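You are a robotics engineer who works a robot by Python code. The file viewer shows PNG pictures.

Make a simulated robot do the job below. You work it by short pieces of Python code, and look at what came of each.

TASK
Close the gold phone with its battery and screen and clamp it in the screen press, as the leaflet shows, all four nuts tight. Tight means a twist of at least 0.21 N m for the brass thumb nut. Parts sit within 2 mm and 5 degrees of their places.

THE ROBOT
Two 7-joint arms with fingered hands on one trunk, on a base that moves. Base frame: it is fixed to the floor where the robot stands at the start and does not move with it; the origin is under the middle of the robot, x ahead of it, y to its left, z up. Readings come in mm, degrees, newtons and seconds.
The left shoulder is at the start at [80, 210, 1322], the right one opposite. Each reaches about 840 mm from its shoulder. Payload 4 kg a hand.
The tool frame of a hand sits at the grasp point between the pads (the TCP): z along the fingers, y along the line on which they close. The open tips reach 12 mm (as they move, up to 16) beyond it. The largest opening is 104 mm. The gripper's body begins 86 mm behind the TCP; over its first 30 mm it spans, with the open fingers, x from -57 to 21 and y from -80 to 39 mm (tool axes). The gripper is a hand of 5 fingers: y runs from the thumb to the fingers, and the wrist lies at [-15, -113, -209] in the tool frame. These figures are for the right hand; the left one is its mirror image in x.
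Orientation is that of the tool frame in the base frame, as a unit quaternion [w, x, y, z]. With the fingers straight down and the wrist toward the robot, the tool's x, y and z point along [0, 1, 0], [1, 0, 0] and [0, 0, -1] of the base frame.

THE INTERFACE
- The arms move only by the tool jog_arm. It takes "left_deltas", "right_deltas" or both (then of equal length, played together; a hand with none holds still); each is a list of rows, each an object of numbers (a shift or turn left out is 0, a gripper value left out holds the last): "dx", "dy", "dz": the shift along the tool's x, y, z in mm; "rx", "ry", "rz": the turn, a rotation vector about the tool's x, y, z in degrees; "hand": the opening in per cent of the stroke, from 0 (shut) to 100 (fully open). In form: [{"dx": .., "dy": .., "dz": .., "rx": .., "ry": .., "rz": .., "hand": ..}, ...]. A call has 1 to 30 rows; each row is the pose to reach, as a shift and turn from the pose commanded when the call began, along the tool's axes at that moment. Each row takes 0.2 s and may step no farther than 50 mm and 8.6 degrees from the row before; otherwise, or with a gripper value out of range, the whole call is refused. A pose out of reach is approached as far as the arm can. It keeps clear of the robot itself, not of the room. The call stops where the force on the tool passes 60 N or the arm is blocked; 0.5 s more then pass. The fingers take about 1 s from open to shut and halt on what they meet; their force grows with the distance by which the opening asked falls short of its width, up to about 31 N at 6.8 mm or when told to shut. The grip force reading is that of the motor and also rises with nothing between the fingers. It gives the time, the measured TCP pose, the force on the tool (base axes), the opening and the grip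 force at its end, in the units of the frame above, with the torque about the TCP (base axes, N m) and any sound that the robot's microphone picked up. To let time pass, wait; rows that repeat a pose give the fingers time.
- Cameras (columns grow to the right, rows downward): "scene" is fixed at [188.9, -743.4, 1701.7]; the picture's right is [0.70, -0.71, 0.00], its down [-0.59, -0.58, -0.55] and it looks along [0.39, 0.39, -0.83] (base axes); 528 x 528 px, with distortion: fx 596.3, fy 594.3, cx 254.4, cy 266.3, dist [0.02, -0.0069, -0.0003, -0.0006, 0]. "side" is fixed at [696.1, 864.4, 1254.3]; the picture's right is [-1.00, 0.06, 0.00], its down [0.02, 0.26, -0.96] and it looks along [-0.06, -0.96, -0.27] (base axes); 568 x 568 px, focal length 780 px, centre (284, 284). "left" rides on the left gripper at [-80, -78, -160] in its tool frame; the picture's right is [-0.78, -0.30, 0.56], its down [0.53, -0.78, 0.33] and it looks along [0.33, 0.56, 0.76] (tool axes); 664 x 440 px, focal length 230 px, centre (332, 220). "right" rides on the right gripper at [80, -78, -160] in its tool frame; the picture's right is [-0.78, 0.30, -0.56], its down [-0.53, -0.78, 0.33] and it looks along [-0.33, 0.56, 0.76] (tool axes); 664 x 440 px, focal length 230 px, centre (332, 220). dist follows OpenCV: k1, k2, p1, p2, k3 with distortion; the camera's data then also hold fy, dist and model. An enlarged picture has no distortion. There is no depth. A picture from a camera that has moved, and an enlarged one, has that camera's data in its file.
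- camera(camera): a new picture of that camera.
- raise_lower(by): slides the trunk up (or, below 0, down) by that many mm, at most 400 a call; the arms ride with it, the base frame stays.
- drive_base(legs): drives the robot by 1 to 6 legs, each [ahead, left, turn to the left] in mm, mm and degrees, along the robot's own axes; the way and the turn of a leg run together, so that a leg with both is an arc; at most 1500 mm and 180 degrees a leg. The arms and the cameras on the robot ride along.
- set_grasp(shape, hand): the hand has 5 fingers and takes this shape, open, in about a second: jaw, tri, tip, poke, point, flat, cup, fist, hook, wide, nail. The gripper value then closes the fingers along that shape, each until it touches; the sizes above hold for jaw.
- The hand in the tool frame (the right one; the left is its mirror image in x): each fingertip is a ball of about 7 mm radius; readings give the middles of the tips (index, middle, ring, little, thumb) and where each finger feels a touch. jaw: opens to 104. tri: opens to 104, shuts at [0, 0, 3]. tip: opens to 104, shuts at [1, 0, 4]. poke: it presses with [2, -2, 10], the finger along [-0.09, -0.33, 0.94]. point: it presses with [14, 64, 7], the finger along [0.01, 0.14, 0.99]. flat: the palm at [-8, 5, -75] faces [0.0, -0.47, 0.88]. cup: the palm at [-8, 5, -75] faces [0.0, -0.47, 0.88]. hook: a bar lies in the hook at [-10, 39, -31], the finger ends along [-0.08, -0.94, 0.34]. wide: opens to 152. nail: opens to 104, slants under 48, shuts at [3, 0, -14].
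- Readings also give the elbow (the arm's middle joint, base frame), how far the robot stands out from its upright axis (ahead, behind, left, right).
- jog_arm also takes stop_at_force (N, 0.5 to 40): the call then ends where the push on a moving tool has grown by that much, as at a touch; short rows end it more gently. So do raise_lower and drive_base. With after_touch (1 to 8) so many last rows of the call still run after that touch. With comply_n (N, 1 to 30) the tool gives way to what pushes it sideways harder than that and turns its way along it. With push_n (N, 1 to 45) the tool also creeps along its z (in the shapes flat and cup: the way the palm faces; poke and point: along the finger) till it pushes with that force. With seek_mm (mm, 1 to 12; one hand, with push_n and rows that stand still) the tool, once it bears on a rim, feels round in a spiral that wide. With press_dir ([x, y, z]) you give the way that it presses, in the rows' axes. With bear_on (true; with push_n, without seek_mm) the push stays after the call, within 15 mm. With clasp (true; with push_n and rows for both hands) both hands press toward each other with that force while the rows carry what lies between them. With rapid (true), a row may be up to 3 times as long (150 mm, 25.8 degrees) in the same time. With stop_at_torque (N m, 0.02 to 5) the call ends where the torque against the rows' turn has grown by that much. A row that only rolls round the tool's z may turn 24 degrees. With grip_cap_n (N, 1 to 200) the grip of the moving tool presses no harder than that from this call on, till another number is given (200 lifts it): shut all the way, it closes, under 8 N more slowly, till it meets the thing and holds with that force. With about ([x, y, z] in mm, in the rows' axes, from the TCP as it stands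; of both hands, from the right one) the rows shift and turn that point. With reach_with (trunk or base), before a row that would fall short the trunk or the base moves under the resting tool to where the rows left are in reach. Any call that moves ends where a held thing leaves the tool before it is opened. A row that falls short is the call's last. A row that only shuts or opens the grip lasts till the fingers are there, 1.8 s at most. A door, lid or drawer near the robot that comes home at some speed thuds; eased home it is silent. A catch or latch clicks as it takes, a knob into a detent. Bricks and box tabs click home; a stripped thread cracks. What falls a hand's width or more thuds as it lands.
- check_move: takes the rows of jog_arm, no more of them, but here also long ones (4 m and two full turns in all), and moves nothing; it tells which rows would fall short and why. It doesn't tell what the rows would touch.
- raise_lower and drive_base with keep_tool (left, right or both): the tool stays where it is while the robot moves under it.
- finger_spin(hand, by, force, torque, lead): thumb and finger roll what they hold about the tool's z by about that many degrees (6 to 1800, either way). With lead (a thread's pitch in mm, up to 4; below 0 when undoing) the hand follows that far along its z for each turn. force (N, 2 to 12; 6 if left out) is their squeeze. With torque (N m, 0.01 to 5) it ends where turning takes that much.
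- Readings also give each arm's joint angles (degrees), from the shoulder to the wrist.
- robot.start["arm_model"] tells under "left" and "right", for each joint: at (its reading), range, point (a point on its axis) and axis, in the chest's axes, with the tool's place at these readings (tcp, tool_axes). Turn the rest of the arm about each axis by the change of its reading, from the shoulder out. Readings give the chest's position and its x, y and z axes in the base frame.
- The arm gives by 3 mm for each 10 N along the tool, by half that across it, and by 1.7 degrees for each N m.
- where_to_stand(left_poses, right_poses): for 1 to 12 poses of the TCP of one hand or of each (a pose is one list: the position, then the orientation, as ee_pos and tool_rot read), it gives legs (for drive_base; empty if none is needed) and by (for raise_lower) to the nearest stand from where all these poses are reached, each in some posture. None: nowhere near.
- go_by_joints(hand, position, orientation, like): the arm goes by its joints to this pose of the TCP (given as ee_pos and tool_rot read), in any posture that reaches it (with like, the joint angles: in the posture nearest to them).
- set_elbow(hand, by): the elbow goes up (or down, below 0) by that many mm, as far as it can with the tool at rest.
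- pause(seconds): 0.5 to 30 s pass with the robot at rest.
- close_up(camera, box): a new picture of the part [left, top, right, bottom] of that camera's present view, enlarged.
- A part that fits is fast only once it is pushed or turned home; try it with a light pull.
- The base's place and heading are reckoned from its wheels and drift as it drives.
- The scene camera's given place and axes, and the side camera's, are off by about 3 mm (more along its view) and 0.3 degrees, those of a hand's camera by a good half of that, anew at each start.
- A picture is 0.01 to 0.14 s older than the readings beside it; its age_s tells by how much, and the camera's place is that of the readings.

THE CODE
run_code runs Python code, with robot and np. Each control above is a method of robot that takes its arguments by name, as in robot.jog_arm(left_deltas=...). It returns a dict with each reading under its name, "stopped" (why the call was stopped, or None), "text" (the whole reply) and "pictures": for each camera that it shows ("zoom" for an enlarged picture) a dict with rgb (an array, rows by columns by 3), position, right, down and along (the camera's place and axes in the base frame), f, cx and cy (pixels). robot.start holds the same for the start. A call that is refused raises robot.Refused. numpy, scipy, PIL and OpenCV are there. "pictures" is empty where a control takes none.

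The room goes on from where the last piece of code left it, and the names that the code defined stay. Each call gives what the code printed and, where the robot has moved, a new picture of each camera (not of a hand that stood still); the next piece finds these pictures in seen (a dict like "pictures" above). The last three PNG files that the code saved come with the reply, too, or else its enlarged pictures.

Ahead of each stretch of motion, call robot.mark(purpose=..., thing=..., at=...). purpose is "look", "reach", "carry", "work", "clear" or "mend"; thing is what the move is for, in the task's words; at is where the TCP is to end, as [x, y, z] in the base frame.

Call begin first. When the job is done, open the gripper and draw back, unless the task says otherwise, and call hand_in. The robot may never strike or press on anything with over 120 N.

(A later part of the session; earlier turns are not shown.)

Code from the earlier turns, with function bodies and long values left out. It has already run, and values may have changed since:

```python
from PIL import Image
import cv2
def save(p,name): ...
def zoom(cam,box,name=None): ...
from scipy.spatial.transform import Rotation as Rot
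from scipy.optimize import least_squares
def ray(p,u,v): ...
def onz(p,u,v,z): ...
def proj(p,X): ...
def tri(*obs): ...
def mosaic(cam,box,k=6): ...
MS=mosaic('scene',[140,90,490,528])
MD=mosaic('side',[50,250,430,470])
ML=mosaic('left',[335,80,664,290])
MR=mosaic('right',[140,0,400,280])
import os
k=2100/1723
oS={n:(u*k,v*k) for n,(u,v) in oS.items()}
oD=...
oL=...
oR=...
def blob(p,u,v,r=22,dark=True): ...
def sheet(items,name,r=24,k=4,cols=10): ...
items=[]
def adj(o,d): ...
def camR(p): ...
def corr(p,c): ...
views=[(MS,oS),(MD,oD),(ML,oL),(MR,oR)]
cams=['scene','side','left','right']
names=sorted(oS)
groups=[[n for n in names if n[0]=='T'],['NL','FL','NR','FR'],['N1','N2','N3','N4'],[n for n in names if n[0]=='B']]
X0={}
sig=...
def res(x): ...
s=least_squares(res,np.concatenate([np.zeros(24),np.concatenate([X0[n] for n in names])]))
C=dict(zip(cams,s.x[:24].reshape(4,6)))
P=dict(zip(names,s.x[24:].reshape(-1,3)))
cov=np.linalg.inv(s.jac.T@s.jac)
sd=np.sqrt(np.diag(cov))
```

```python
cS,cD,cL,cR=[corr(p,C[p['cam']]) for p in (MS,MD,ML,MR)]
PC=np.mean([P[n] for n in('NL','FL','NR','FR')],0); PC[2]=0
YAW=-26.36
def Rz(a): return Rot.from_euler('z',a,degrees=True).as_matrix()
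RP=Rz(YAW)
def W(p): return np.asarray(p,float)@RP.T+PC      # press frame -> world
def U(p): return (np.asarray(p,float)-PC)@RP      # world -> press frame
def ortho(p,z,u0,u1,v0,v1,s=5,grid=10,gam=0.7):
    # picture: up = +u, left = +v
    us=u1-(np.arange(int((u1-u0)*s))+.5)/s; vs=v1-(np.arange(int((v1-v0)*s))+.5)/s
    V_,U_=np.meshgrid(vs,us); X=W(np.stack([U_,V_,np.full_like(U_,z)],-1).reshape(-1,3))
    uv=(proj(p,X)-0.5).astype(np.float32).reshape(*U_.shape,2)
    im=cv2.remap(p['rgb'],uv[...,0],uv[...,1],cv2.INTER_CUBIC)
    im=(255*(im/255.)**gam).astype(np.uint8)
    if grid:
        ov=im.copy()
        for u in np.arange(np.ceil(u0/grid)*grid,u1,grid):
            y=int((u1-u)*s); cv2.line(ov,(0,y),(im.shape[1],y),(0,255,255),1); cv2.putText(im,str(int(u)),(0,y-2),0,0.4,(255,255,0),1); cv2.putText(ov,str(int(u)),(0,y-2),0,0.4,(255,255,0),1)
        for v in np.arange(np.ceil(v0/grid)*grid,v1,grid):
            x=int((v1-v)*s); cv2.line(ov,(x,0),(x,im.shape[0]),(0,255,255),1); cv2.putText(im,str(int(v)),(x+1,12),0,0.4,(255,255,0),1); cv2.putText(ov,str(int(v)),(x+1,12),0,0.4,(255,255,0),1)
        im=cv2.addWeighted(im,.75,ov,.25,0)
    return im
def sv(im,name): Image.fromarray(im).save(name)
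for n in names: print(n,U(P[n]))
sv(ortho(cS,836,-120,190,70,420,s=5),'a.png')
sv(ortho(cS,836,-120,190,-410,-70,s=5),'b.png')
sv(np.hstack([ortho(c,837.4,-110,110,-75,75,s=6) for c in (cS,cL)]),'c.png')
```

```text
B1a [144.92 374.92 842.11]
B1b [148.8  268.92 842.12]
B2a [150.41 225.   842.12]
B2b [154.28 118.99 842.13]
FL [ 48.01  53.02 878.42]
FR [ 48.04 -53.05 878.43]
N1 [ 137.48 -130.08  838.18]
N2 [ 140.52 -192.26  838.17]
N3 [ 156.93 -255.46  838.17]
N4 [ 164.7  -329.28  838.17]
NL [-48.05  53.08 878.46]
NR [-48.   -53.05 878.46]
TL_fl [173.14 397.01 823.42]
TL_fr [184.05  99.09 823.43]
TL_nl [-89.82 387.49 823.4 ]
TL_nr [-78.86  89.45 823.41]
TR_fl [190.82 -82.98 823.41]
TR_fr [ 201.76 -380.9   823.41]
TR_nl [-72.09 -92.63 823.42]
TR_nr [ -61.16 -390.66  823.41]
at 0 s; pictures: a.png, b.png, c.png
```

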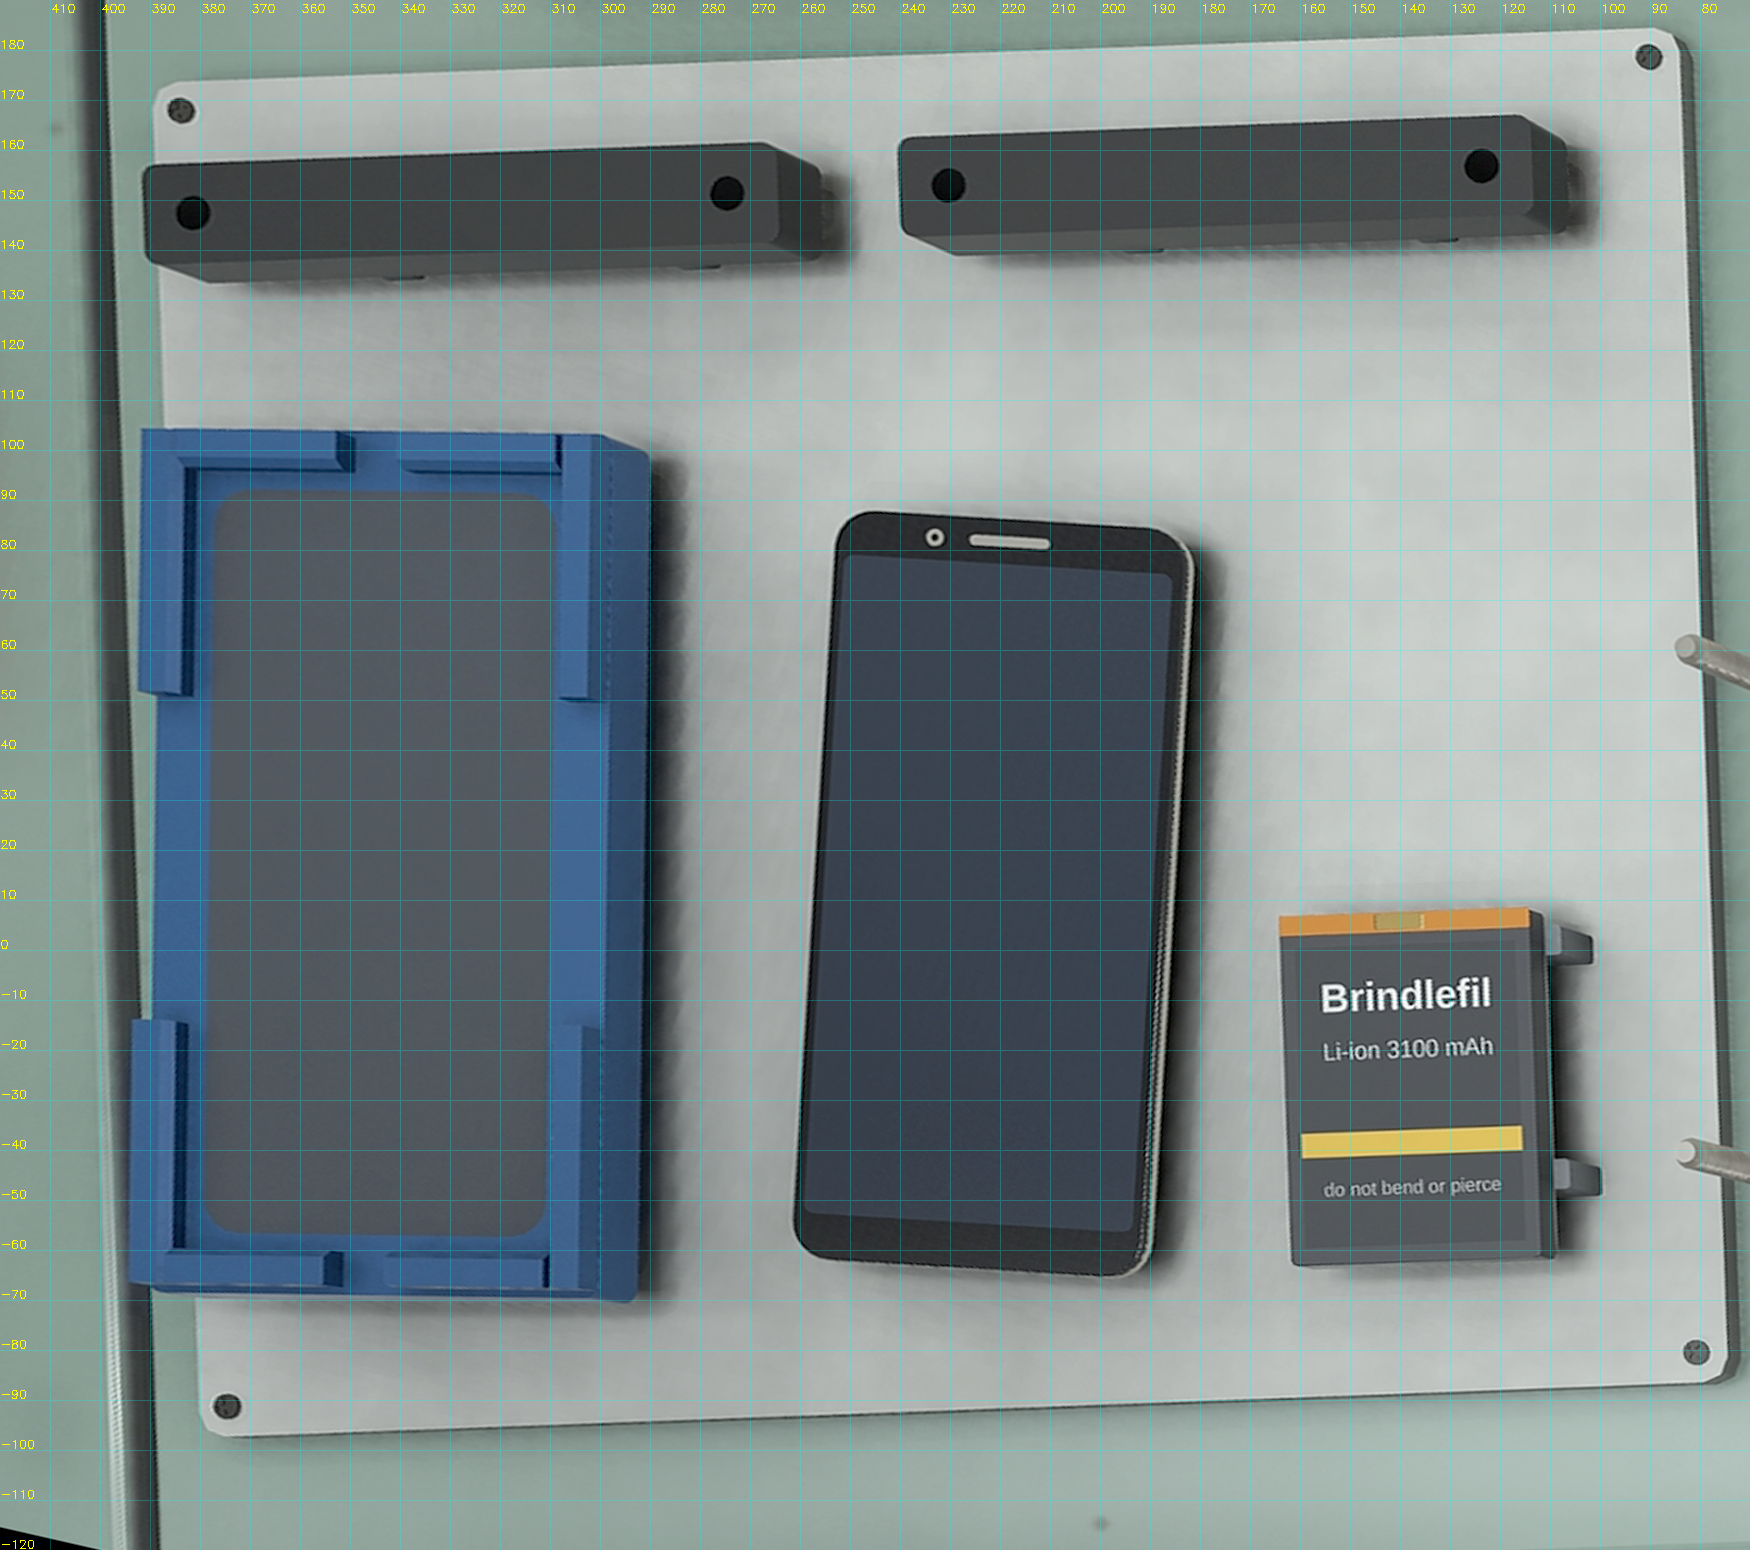

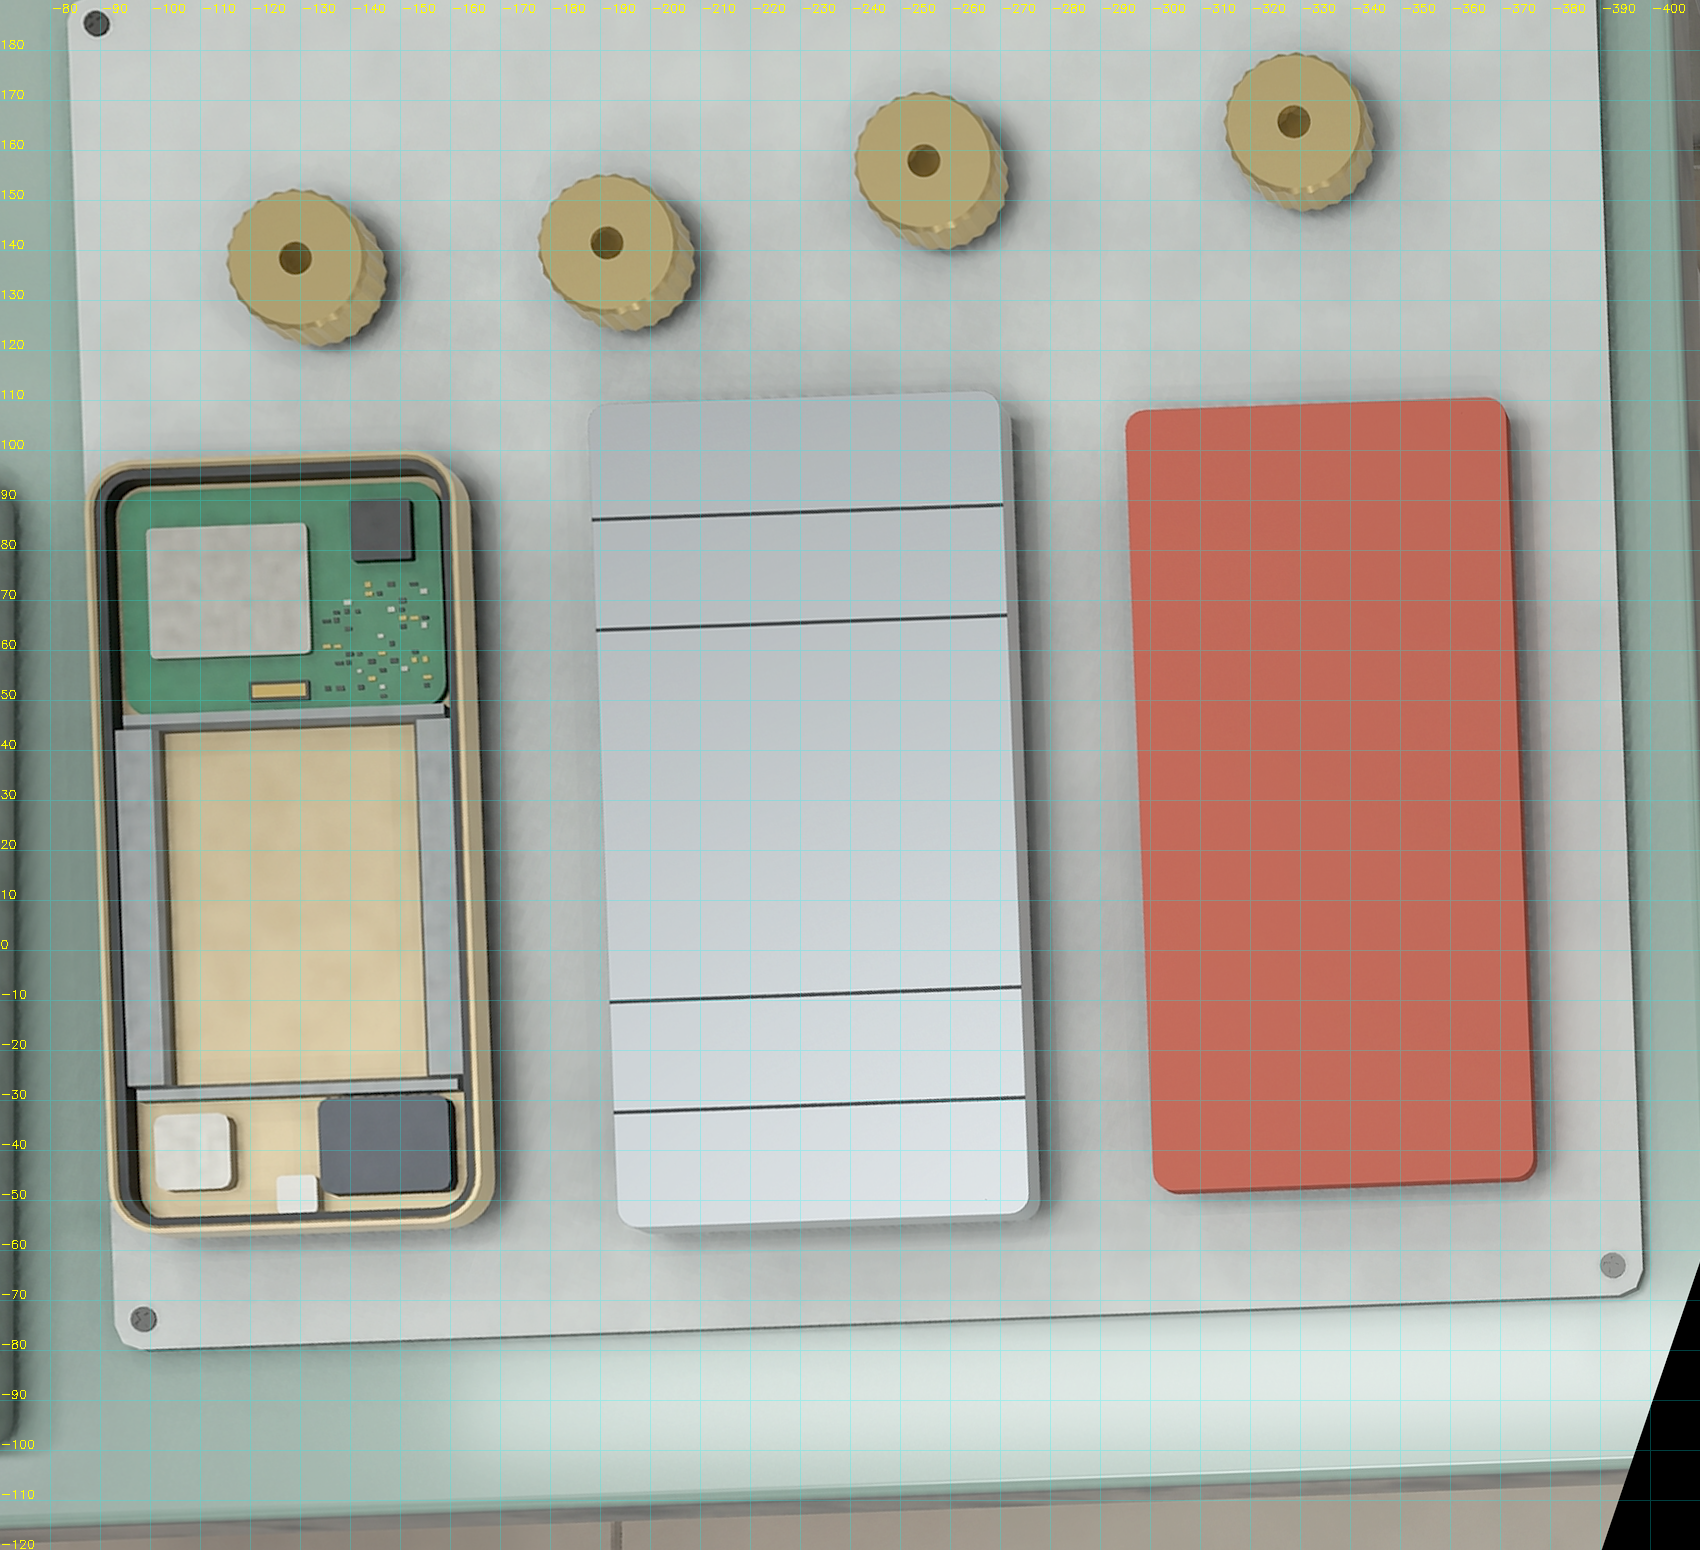

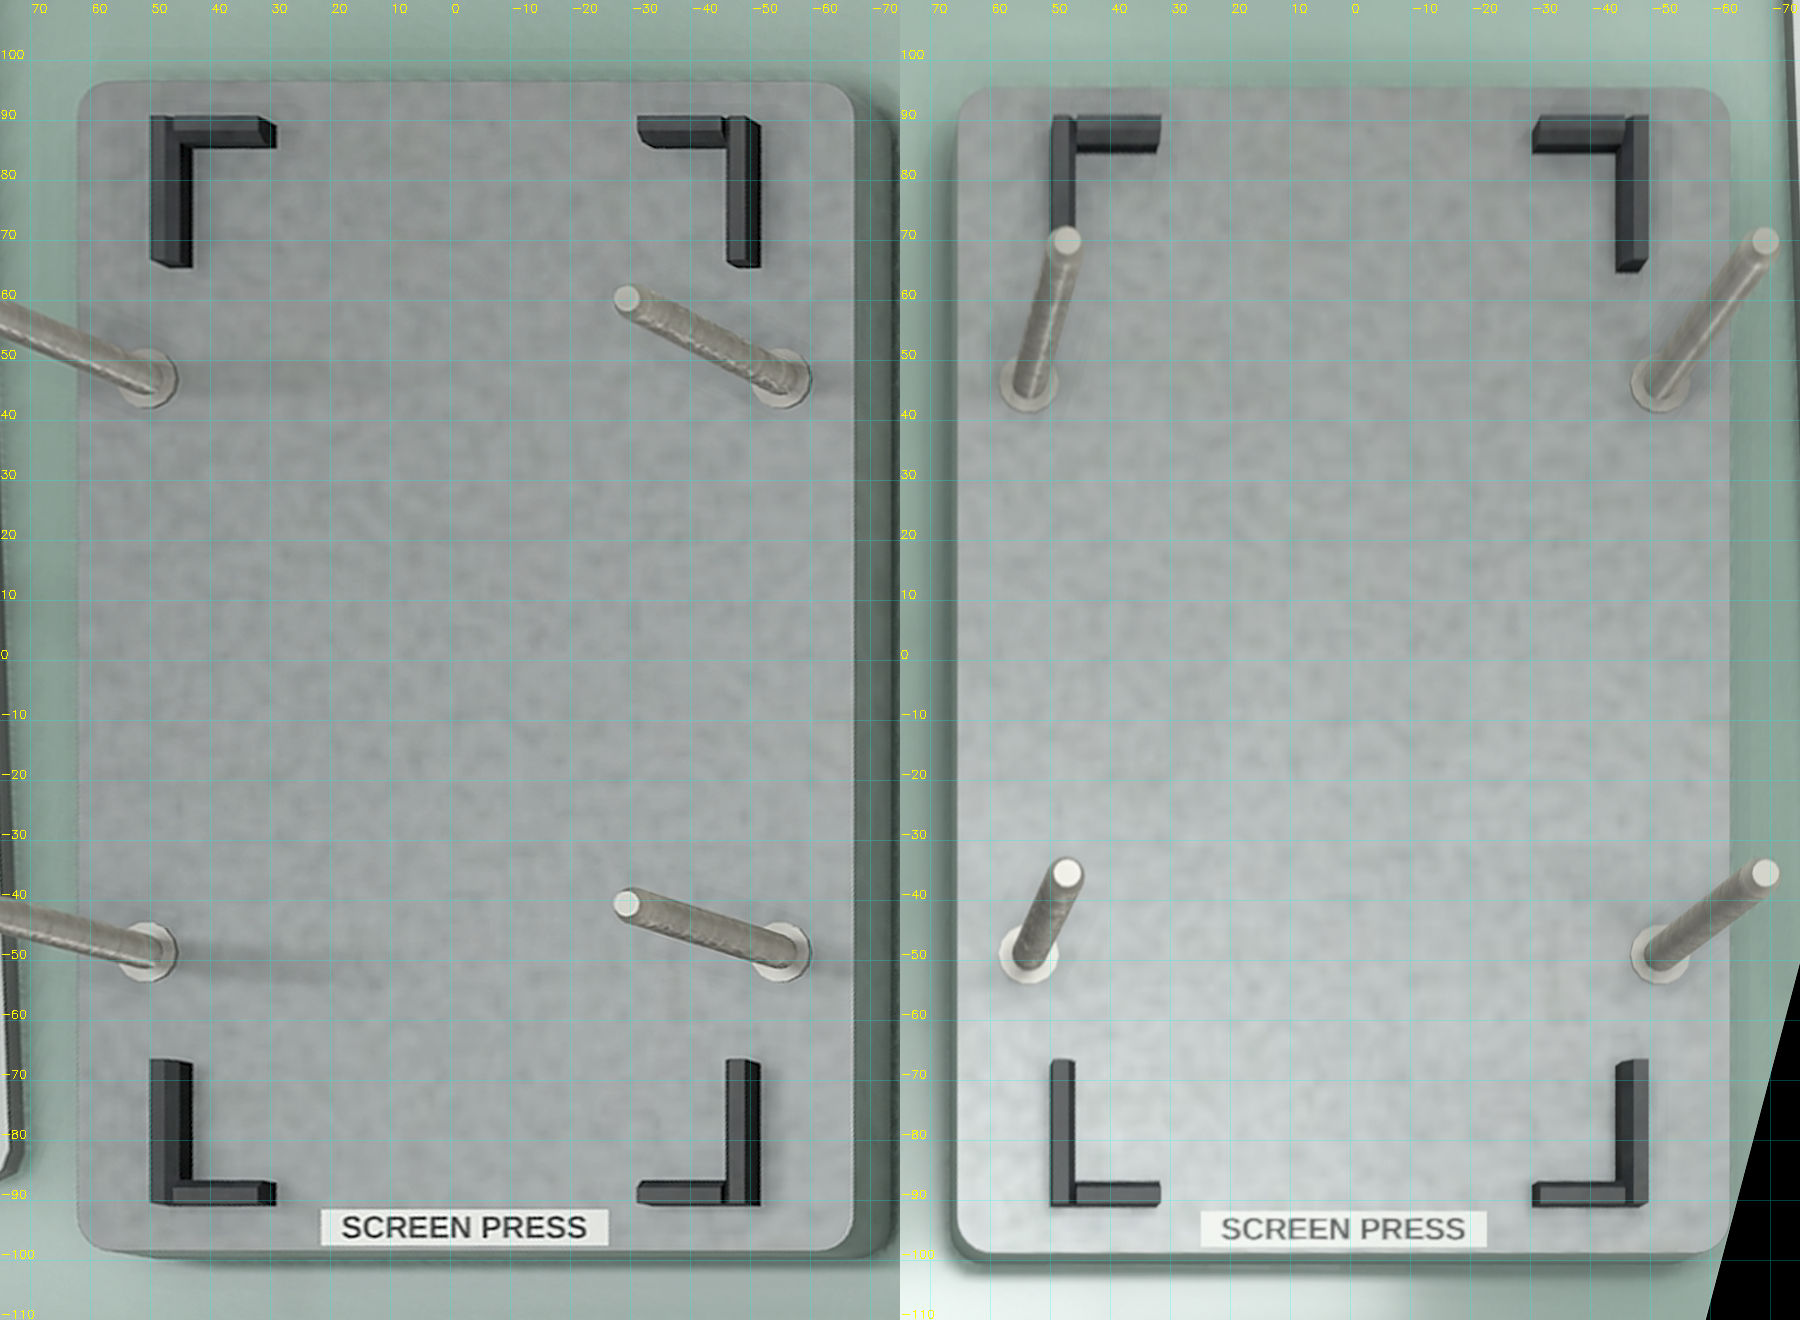

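```python
k=2100/1723
def T(*o):
    X,e=tri(*o); return U(X),e
print('ring',T((cS,595.5*k,377*k),(cD,815,744),(cL,469.5,646),(cR,799,398)))
print('bat',T((cS,466*k,552*k),(cD,1231,684),(cL,702,806),(cR,751,567)))
print('plate',T((cS,697*k,1417*k),(cD,1830,303)),T((cS,1038*k,1294*k),(cD,1473,267)))
print('mould',T((cS,130*k,188*k),(cD,1105,1070),(cL,84,1060)),T((cS,521*k,105*k),(cD,388,933),(cL,108,671)))
print('studbase',T((cS,416*k,824*k),(cD,1593,580),(cL,1186,938)))
from scipy.ndimage import map_coordinates, gaussian_filter1d
def pose(x):  # u,v,z,yaw,roll,pitch in press frame
    return Rot.from_euler('ZYX',[x[3],x[5],x[4]],degrees=True).as_matrix(),np.array(x[:3])
def rect_segs(Lx,Wy,r=8,z=0,c=(0,0),sides='FNLR'):
    a,b=Lx/2,Wy/2; d={'F':([a,-b+r],[a,b-r]),'N':([-a,b-r],[-a,-b+r]),'L':([a-r,b],[-a+r,b]),'R':([-a+r,-b],[a-r,-b])}
    return [(np.array([d[s][0][0]+c[0],d[s][0][1]+c[1],z]),np.array([d[s][1][0]+c[0],d[s][1][1]+c[1],z])) for s in sides]
def edge_meas(p,A,B,n,win):
    t=np.linspace(0,1,n)[:,None]; X=A+(B-A)*t
    uv=proj(p,X); d=proj(p,B)-proj(p,A); d/=np.linalg.norm(d); nr=np.array([-d[1],d[0]])
    ss=np.arange(-win-2,win+2.01,0.5); out=[]
    H,Wd=p['rgb'].shape[:2]
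    if 'g' not in p or p['g'].shape[:2]!=(H,Wd): p['g']=(255*(p['rgb']/255.)**0.7).astype(np.float32)
    for i in range(n):
        if not(win+6<uv[i,0]<Wd-win-6 and win+6<uv[i,1]<H-win-6): continue
        pts=uv[i]+ss[:,None,None]*nr+np.arange(-4,5)[None,:,None]*d-0.5
        pr=cv2.remap(p['g'],pts[...,0].astype(np.float32),pts[...,1].astype(np.float32),cv2.INTER_LINEAR).mean(1)
        g=np.linalg.norm(gaussian_filter1d(pr,1.6,axis=0,order=1),axis=1)[4:-4]; s2=ss[4:-4]
        j=int(np.argmax(g))
        if j==0 or j==len(g)-1 or g[j]<0.9: continue
        off=s2[j]+0.5*0.5*(g[j-1]-g[j+1])/(g[j-1]-2*g[j]+g[j+1])
        out.append((t[i,0],uv[i]+off*nr,nr))
    return out
def fit(viewsegs,x0,free,wins=(8,4,2.5),n=24,prior=None,verbose=True):
    # viewsegs: list of (cam, fn(x)->local segs); x[:6] pose
    x=np.array(x0,float); free=list(free)
    def world(x,fn):
        R,t=pose(x); return [(W(R@a+t),W(R@b+t)) for a,b in fn(x)]
    for win in wins:
        M=[[edge_meas(p,A,B,n,win) for A,B in world(x,fn)] for p,fn in viewsegs]
        def res(y,split=False):
            xx=x.copy(); xx[free]=y; r=[]
            for (p,fn),m in zip(viewsegs,M):
                for (A,B),mm in zip(world(xx,fn),m):
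                    if not mm: r.append(np.zeros(0)); continue
                    t=np.array([q[0] for q in mm])[:,None]; uv=np.atleast_2d(proj(p,A+(B-A)*t))
                    r.append((uv-np.array([q[1] for q in mm]))@mm[0][2])
            if split: return r
            r.append((y-np.array(x0,float)[free])/(prior if prior is not None else 30))
            return np.concatenate(r)
        s=least_squares(res,x[free],loss='cauchy',f_scale=0.7); x[free]=s.x
    if verbose: print('  ',[(len(r),round(float(np.median(r)),1),round(float(np.median(np.abs(r))),1)) if len(r) else 0 for r in res(s.x,True)])
    return x
def overlay(items,name,pad=40,maxw=950,gam=0.7):
    # items: list of (cam, list of press-frame segs)
    tiles=[]
    for p,segs in items:
        uv=np.array([proj(p,W(np.array(s))) for s in segs]); lo=np.maximum(uv.reshape(-1,2).min(0)-pad,0); hi=np.minimum(uv.reshape(-1,2).max(0)+pad,p['rgb'].shape[1::-1])
        lo=lo.astype(int);hi=hi.astype(int); im=p['rgb'][lo[1]:hi[1],lo[0]:hi[0]]; sc=min(maxw/im.shape[1],maxw/im.shape[0],3)
        im=cv2.resize((255*(im/255.)**gam).astype(np.uint8),None,fx=sc,fy=sc,interpolation=cv2.INTER_CUBIC)
        for a,b in uv:
            for t in np.linspace(0,1,max(2,int(np.linalg.norm(b-a)*sc/9))):
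                q=((a+(b-a)*t)-lo)*sc-0.5; cv2.circle(im,tuple(int(v) for v in np.round(q*16)),14,(255,0,255),-1,cv2.LINE_AA,4)
        tiles.append(im)
    rows=[]
    for i in range(0,len(tiles),2):
        r=tiles[i:i+2]; h=max(t.shape[0] for t in r); rows.append(np.hstack([np.pad(t,((0,h-t.shape[0]),(0,0),(0,0))) for t in r]))
    w=max(r.shape[1] for r in rows); sv(np.vstack([np.pad(r,((0,0),(0,w-r.shape[1]),(0,0))) for r in rows]),name)
def placed(x,segs):
    R,t=pose(x); return [(R@a+t,R@b+t) for a,b in segs]
```

```text
ring (array([ 82.92, 234.47, 834.65]), [0.11, 0.03, 0.06, 0.11])
bat (array([  6.36, 163.66, 836.33]), [0.32, 0.47, 0.29, 0.25])
plate (array([ -33.5 , -194.41,  840.55]), [0.19, 0.19]) (array([  84.54, -190.04,  840.45]), [0.16, 0.16])
mould (array([-67.86, 384.76, 844.97]), [0.84, 1.2, 0.58]) (array([101.47, 382.98, 844.01]), [0.22, 0.13, 0.34])
studbase (array([-48.1 ,  52.83, 833.49]), [0.31, 0.35, 0.16])
at 0 s; pictures: none, as the robot has not moved
```

```python
allc=[cS,cD,cL,cR]
# screen: display area and outer outline
f_scr=lambda x: rect_segs(x[6],x[7],9)
f_disp=lambda x: rect_segs(x[8],x[9],4,c=(x[10],0))
x0=[11.5,223.5,834.6,-3.4,0,0,149,70,131,66,0]
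scr=fit([(cS,lambda x:rect_segs(x[6],x[7],9,sides='FL')),(cL,lambda x:rect_segs(x[6],x[7],9,sides='FL')),(cD,lambda x:rect_segs(x[6],x[7],9,sides='RF')),(cR,lambda x:rect_segs(x[6],x[7],9,sides='LF')),(cS,lambda x:rect_segs(x[6],x[7],9,sides='N')),(cL,f_disp),(cS,f_disp)],x0,[0,1,2,3,6,7,8,9,10],wins=(5,3,2))
print('screen',scr)
x0=[-27.3,137.6,836.3,2.1,0,0,70,50]
f_bat=lambda x: rect_segs(x[6],x[7],3)
bat=fit([(cS,lambda x:rect_segs(x[6],x[7],3,sides='FLR')),(cL,lambda x:rect_segs(x[6],x[7],3,sides='FLRN')),(cD,lambda x:rect_segs(x[6],x[7],3,sides='RF')),(cR,lambda x:rect_segs(x[6],x[7],3,sides='LF'))],x0,[0,1,2,3,6,7],wins=(5,3,2))
print('bat',bat)
x0=[16.3,339,840.2,-0.7,0,0,148.5,69]
f_in=lambda x: rect_segs(x[6],x[7],9)
mo=fit([(c,f_in) for c in (cS,cL,cR,cD)],x0,[0,1,2,3,6,7],wins=(6,3,2))
print('mould inset',mo)
overlay([(c,placed(scr,f_scr(scr)+f_disp(scr))) for c in allc],'a.png')
overlay([(c,placed(bat,f_bat(bat))) for c in allc],'b.png',maxw=700)
overlay([(c,placed(mo,f_in(mo)+rect_segs(171,90,0,z=4))) for c in allc],'c.png')
```

```text
[(24, -0.4, 0.4), (24, -0.3, 0.3), (24, 0.1, 0.1), (24, 0.0, 0.1), (24, -0.0, 0.0), (24, 0.0, 0.0), (24, 0.3, 0.3), (24, 0.4, 0.4), (24, -0.0, 0.1), (24, -0.2, 0.2), (24, 0.0, 0.0), (24, -0.0, 0.1), (24, -0.2, 0.2), (24, 0.2, 0.2), (24, -0.0, 0.0), (24, 0.0, 0.1), (24, 0.3, 0.3)]
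screen [ 11.56 223.64 834.49  -3.5    0.     0.   150.18  69.77 132.19  66.15   0.13]
   [(24, -0.1, 0.1), (24, -0.5, 0.5), (24, 0.6, 0.6), (24, 0.0, 0.1), (24, 0.0, 0.0), (24, -0.8, 0.8), (24, 0.1, 0.1), (23, 0.2, 0.3), (24, 0.0, 0.0), (24, 0.4, 0.4), (24, 0.1, 0.1)]
bat [-27.26 137.61 836.29   2.04   0.     0.    69.74  49.92]
   [(24, -0.1, 0.1), (24, -0.1, 0.1), (24, -0.1, 0.1), (24, -0.1, 0.1), (24, 0.1, 0.1), (24, 0.2, 0.2), (24, 0.1, 0.1), (24, 0.1, 0.1), (24, 0.1, 0.1), (24, 0.3, 0.3), (24, 0.0, 0.1), (23, -0.0, 0.1), (24, 0.0, 0.0), (24, -0.3, 0.3), (12, 0.0, 0.1), (24, -0.1, 0.1)]
mould inset [ 16.36 339.87 840.09  -0.83   0.     0.   147.99  67.93]
at 0 s; pictures: a.png, b.png, c.png
```

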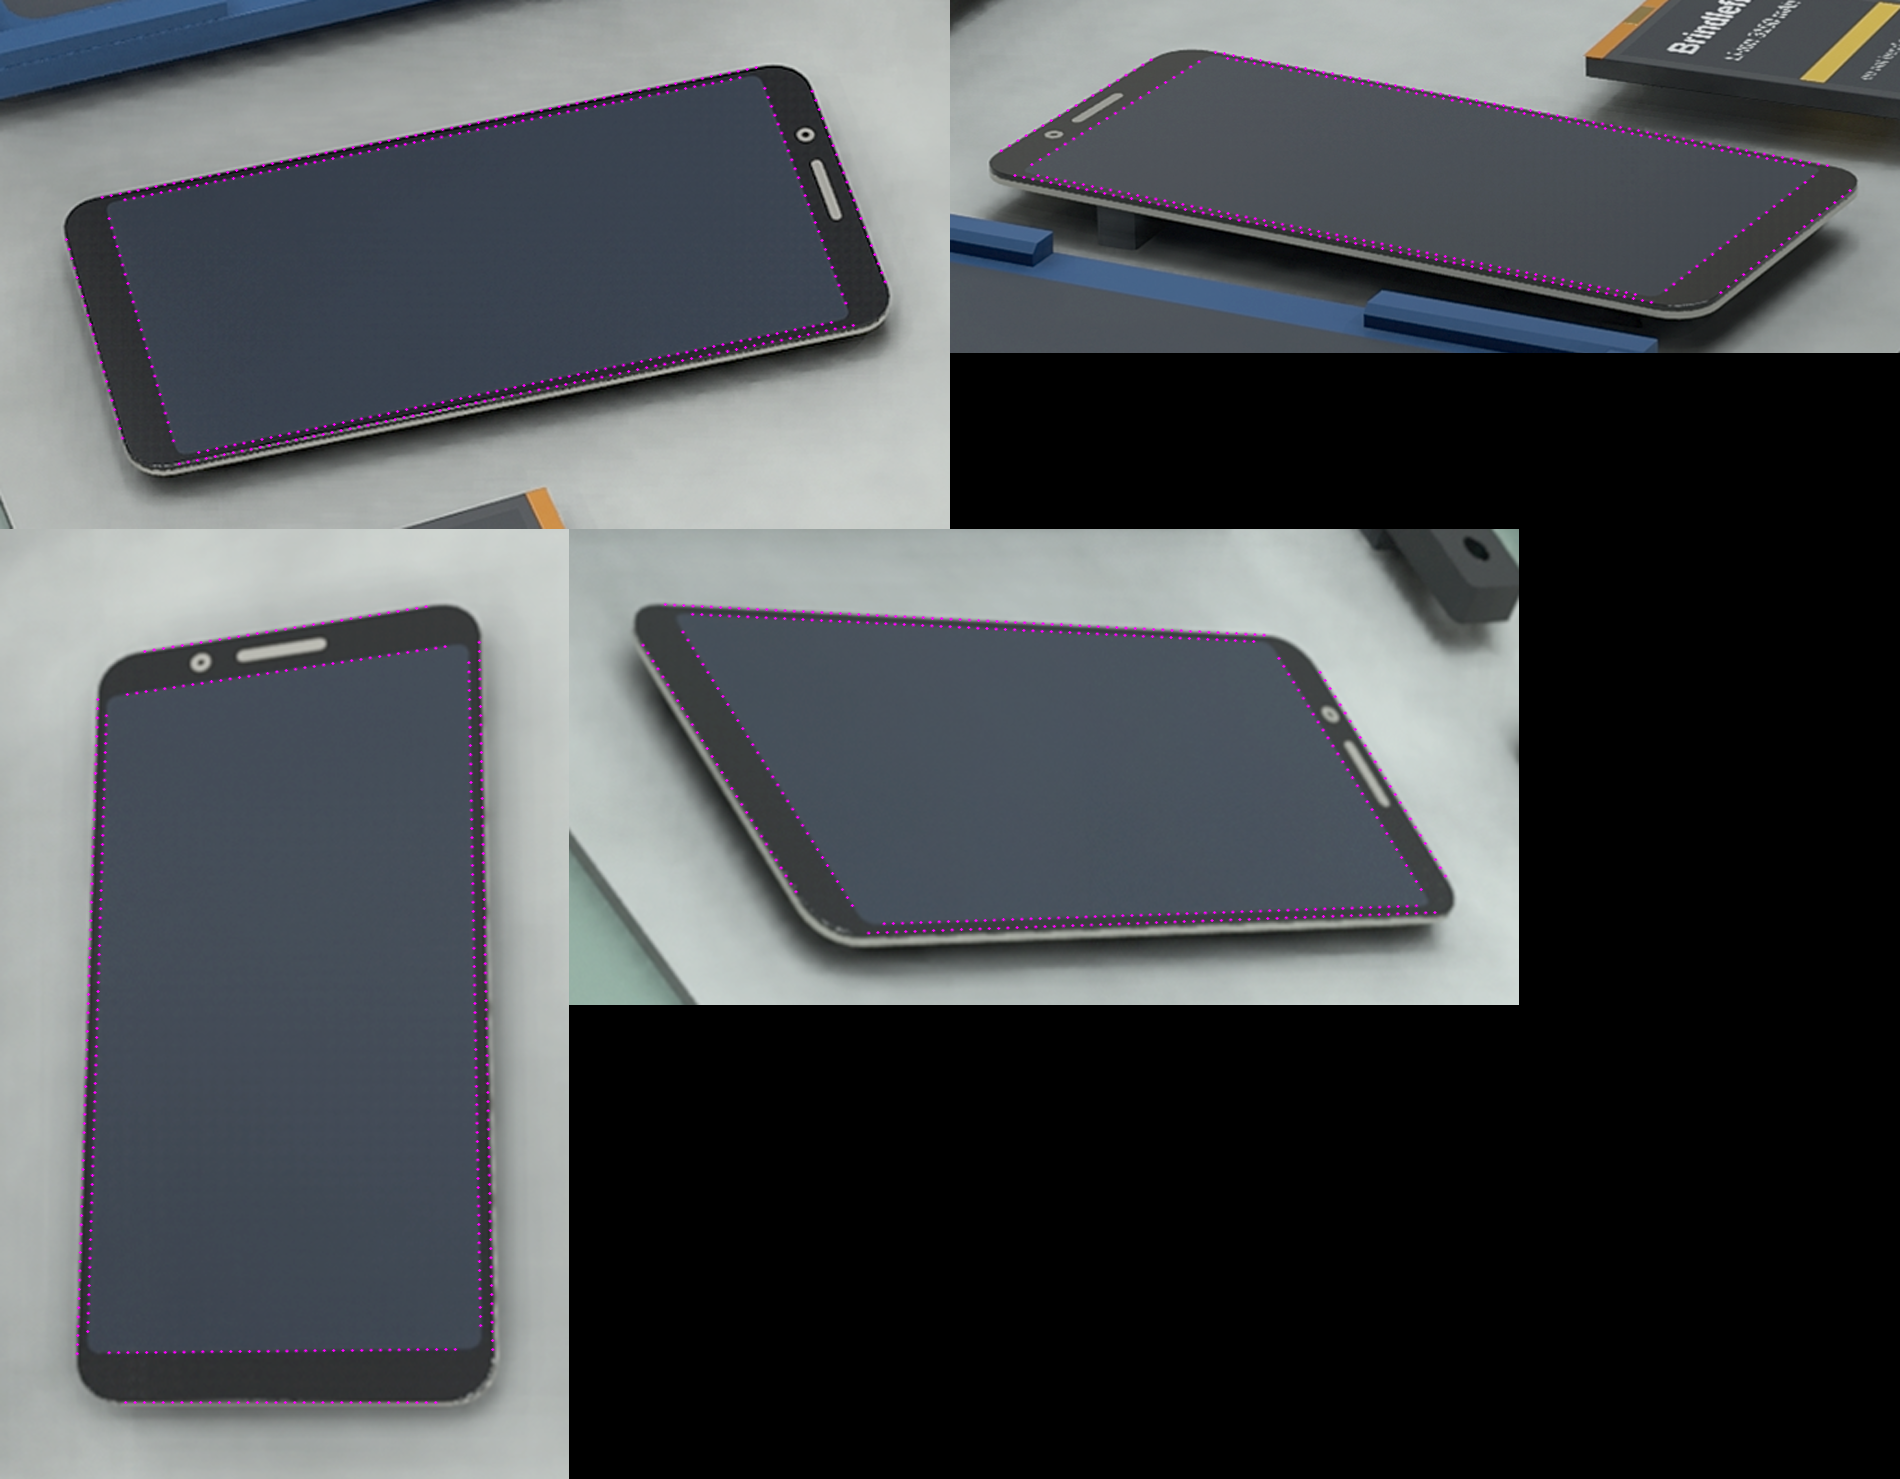

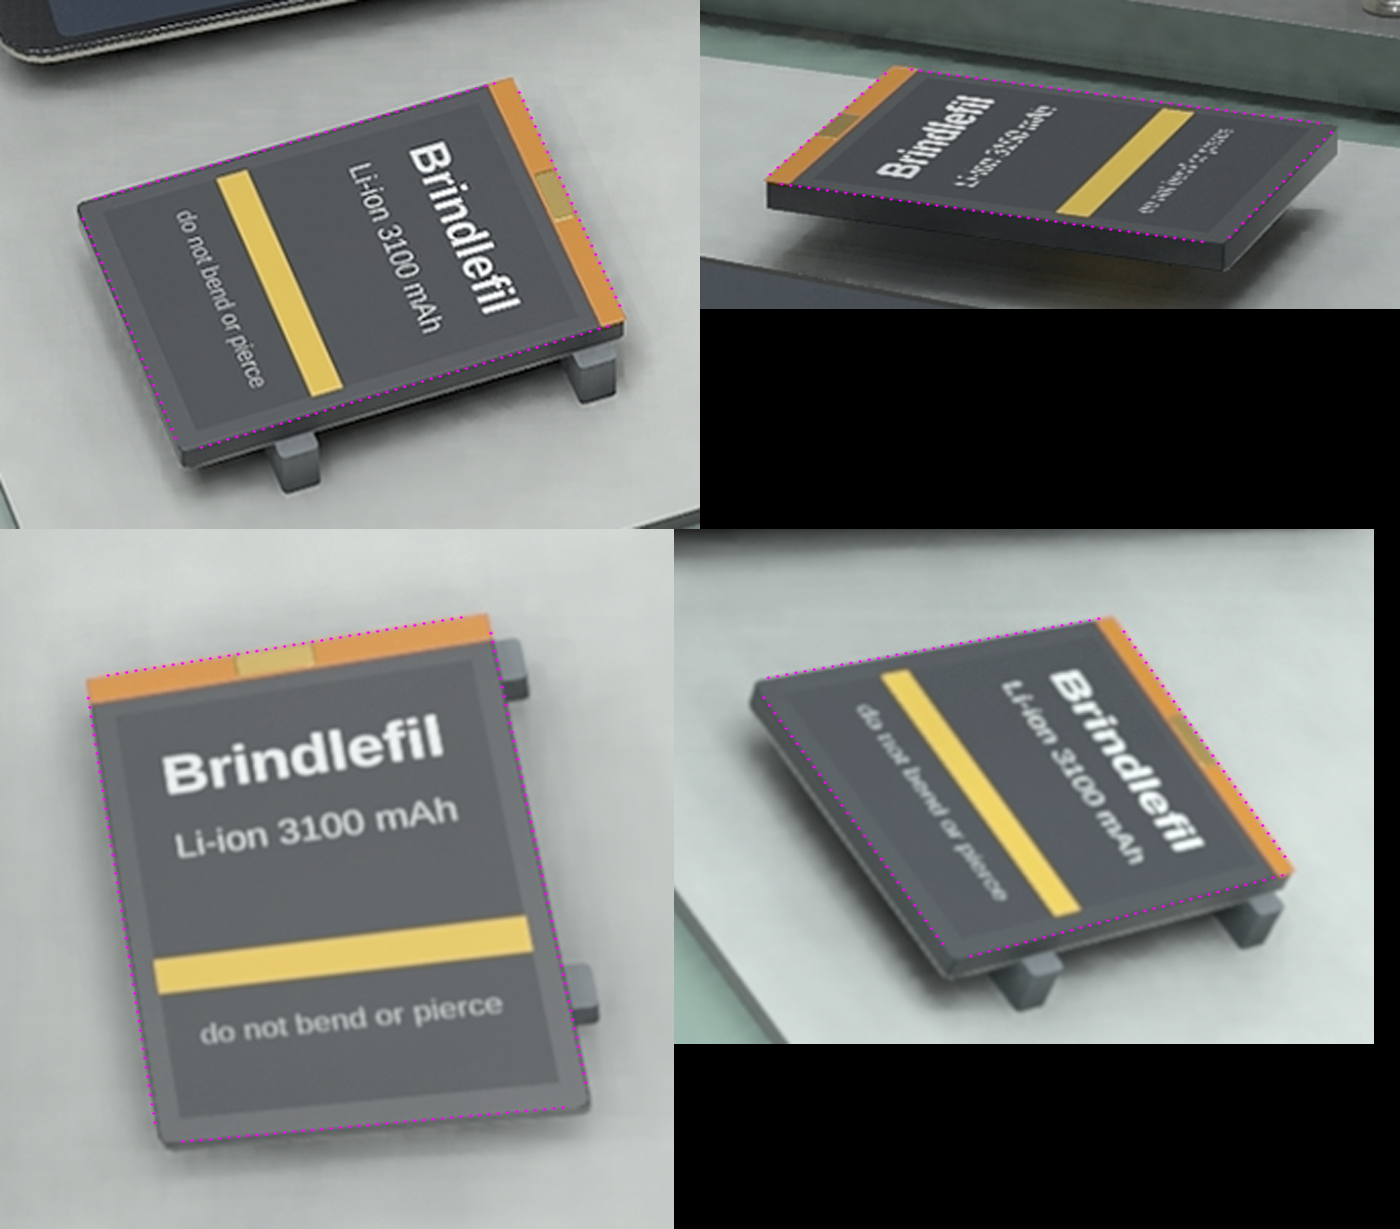

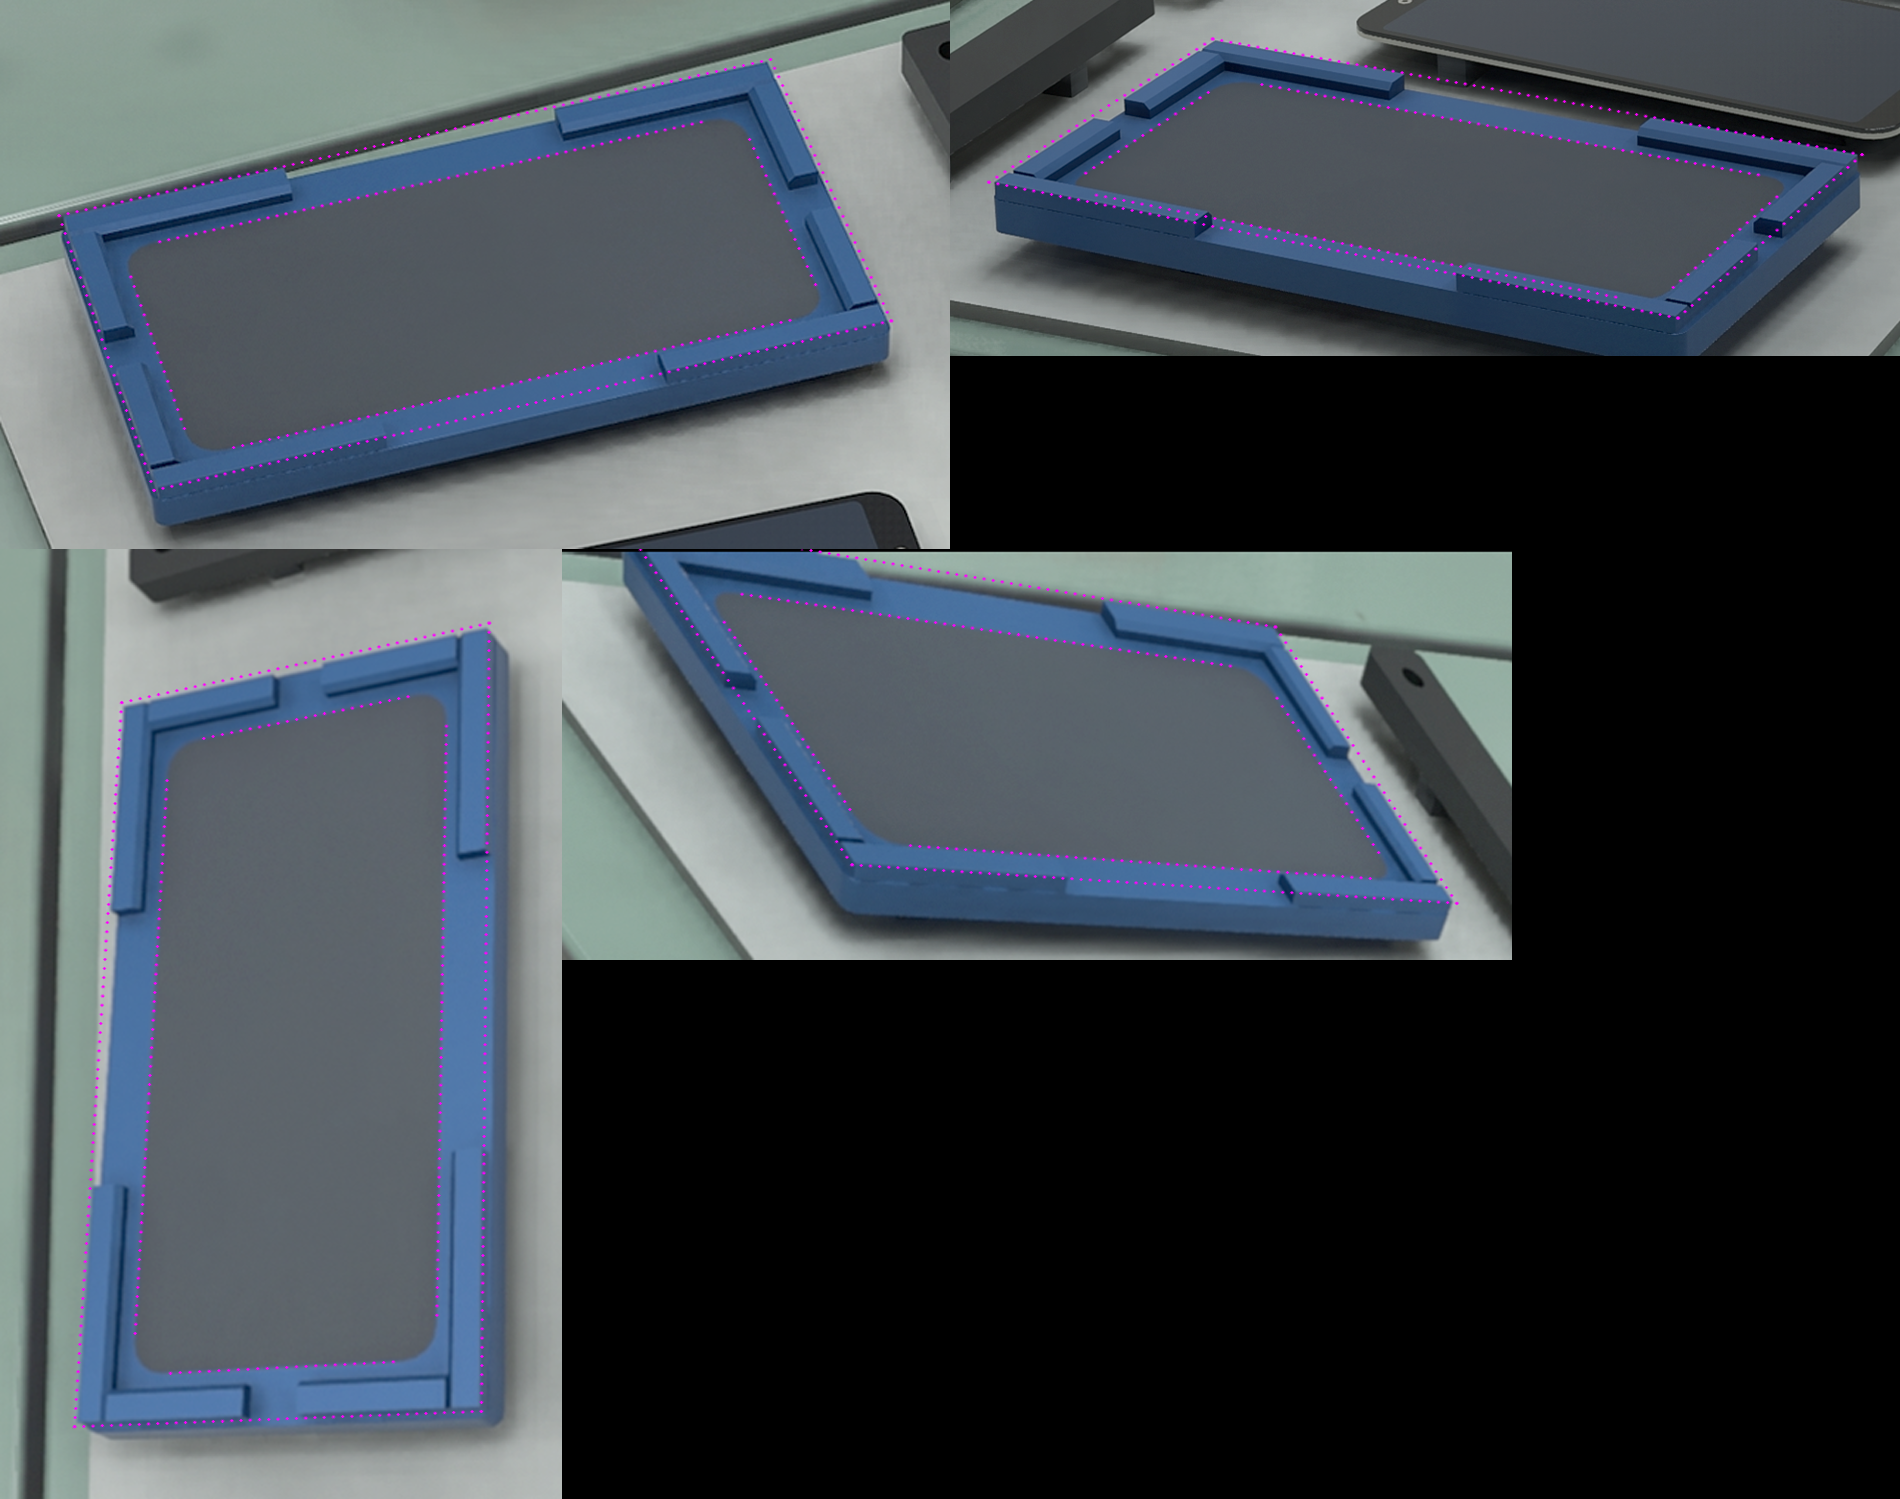

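```python
x0=[20.3,-127,840,2.1,0,0,154,74]
ph=fit([(cS,lambda x:rect_segs(x[6],x[7],11,sides='FL')),(cD,lambda x:rect_segs(x[6],x[7],11,sides='RFL')),(cR,lambda x:rect_segs(x[6],x[7],11,sides='L')),(cS,lambda x:rect_segs(x[6],x[7],11,sides='RN'))],x0,[0,1,2,3,6,7],wins=(4,3,2))
print('phone',ph)
x0=[27,-232.7,840.5,2.1,0,0,164,82]
pl=fit([(cS,lambda x:rect_segs(x[6],x[7],6)),(cD,lambda x:rect_segs(x[6],x[7],6,sides='RFLN'))],x0,[0,1,2,3,6,7],wins=(5,3,2))
print('plate',pl)
x0=[31,-336,836,2.1,0,0,156,76]
pd=fit([(cS,lambda x:rect_segs(x[6],x[7],6)),(cD,lambda x:rect_segs(x[6],x[7],6,sides='RFLN'))],x0,[0,1,2,3,6,7],wins=(5,3,2))
print('pad',pd)
overlay([(c,placed(ph,rect_segs(ph[6],ph[7],10)+rect_segs(ph[6],ph[7],10,z=832-ph[2]))) for c in allc],'a.png')
overlay([(c,placed(q,rect_segs(q[6],q[7],6)+rect_segs(q[6],q[7],6,z=832-q[2]))) for q in (pl,pd) for c in (cS,cD) ],'b.png')
sv(cv2.resize((255*(MD['rgb'][260:450,1300:1900]/255.)**.7).astype(np.uint8),None,fx=3.2,fy=3.2,interpolation=cv2.INTER_CUBIC),'c.png')
```

```text
[0, (24, 0.0, 0.0), (23, -0.1, 0.1), (24, 0.0, 0.0), (24, -0.9, 1.0), 0, (24, 0.1, 0.1), 0]
phone [  20.55 -127.6   839.49    2.1     0.      0.    154.07   73.07]
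   [(24, 0.1, 0.1), (24, 0.0, 0.0), (24, 0.2, 0.2), (24, 0.1, 0.1), (24, -0.5, 0.5), (24, -0.1, 0.1), (24, -0.5, 0.5), (5, -0.4, 0.4)]
plate [  27.12 -233.11  840.03    2.13    0.      0.    163.84   81.84]
   [(24, -0.1, 0.1), (24, -0.1, 0.1), (24, 0.0, 0.1), (24, 0.0, 0.0), (24, -0.1, 0.1), (24, 0.2, 0.2), (24, -0.2, 0.2), (24, 1.6, 1.6)]
pad [  30.54 -336.11  837.02    2.13    0.      0.    156.81   76.05]
at 0 s; pictures: a.png, b.png, c.png
```

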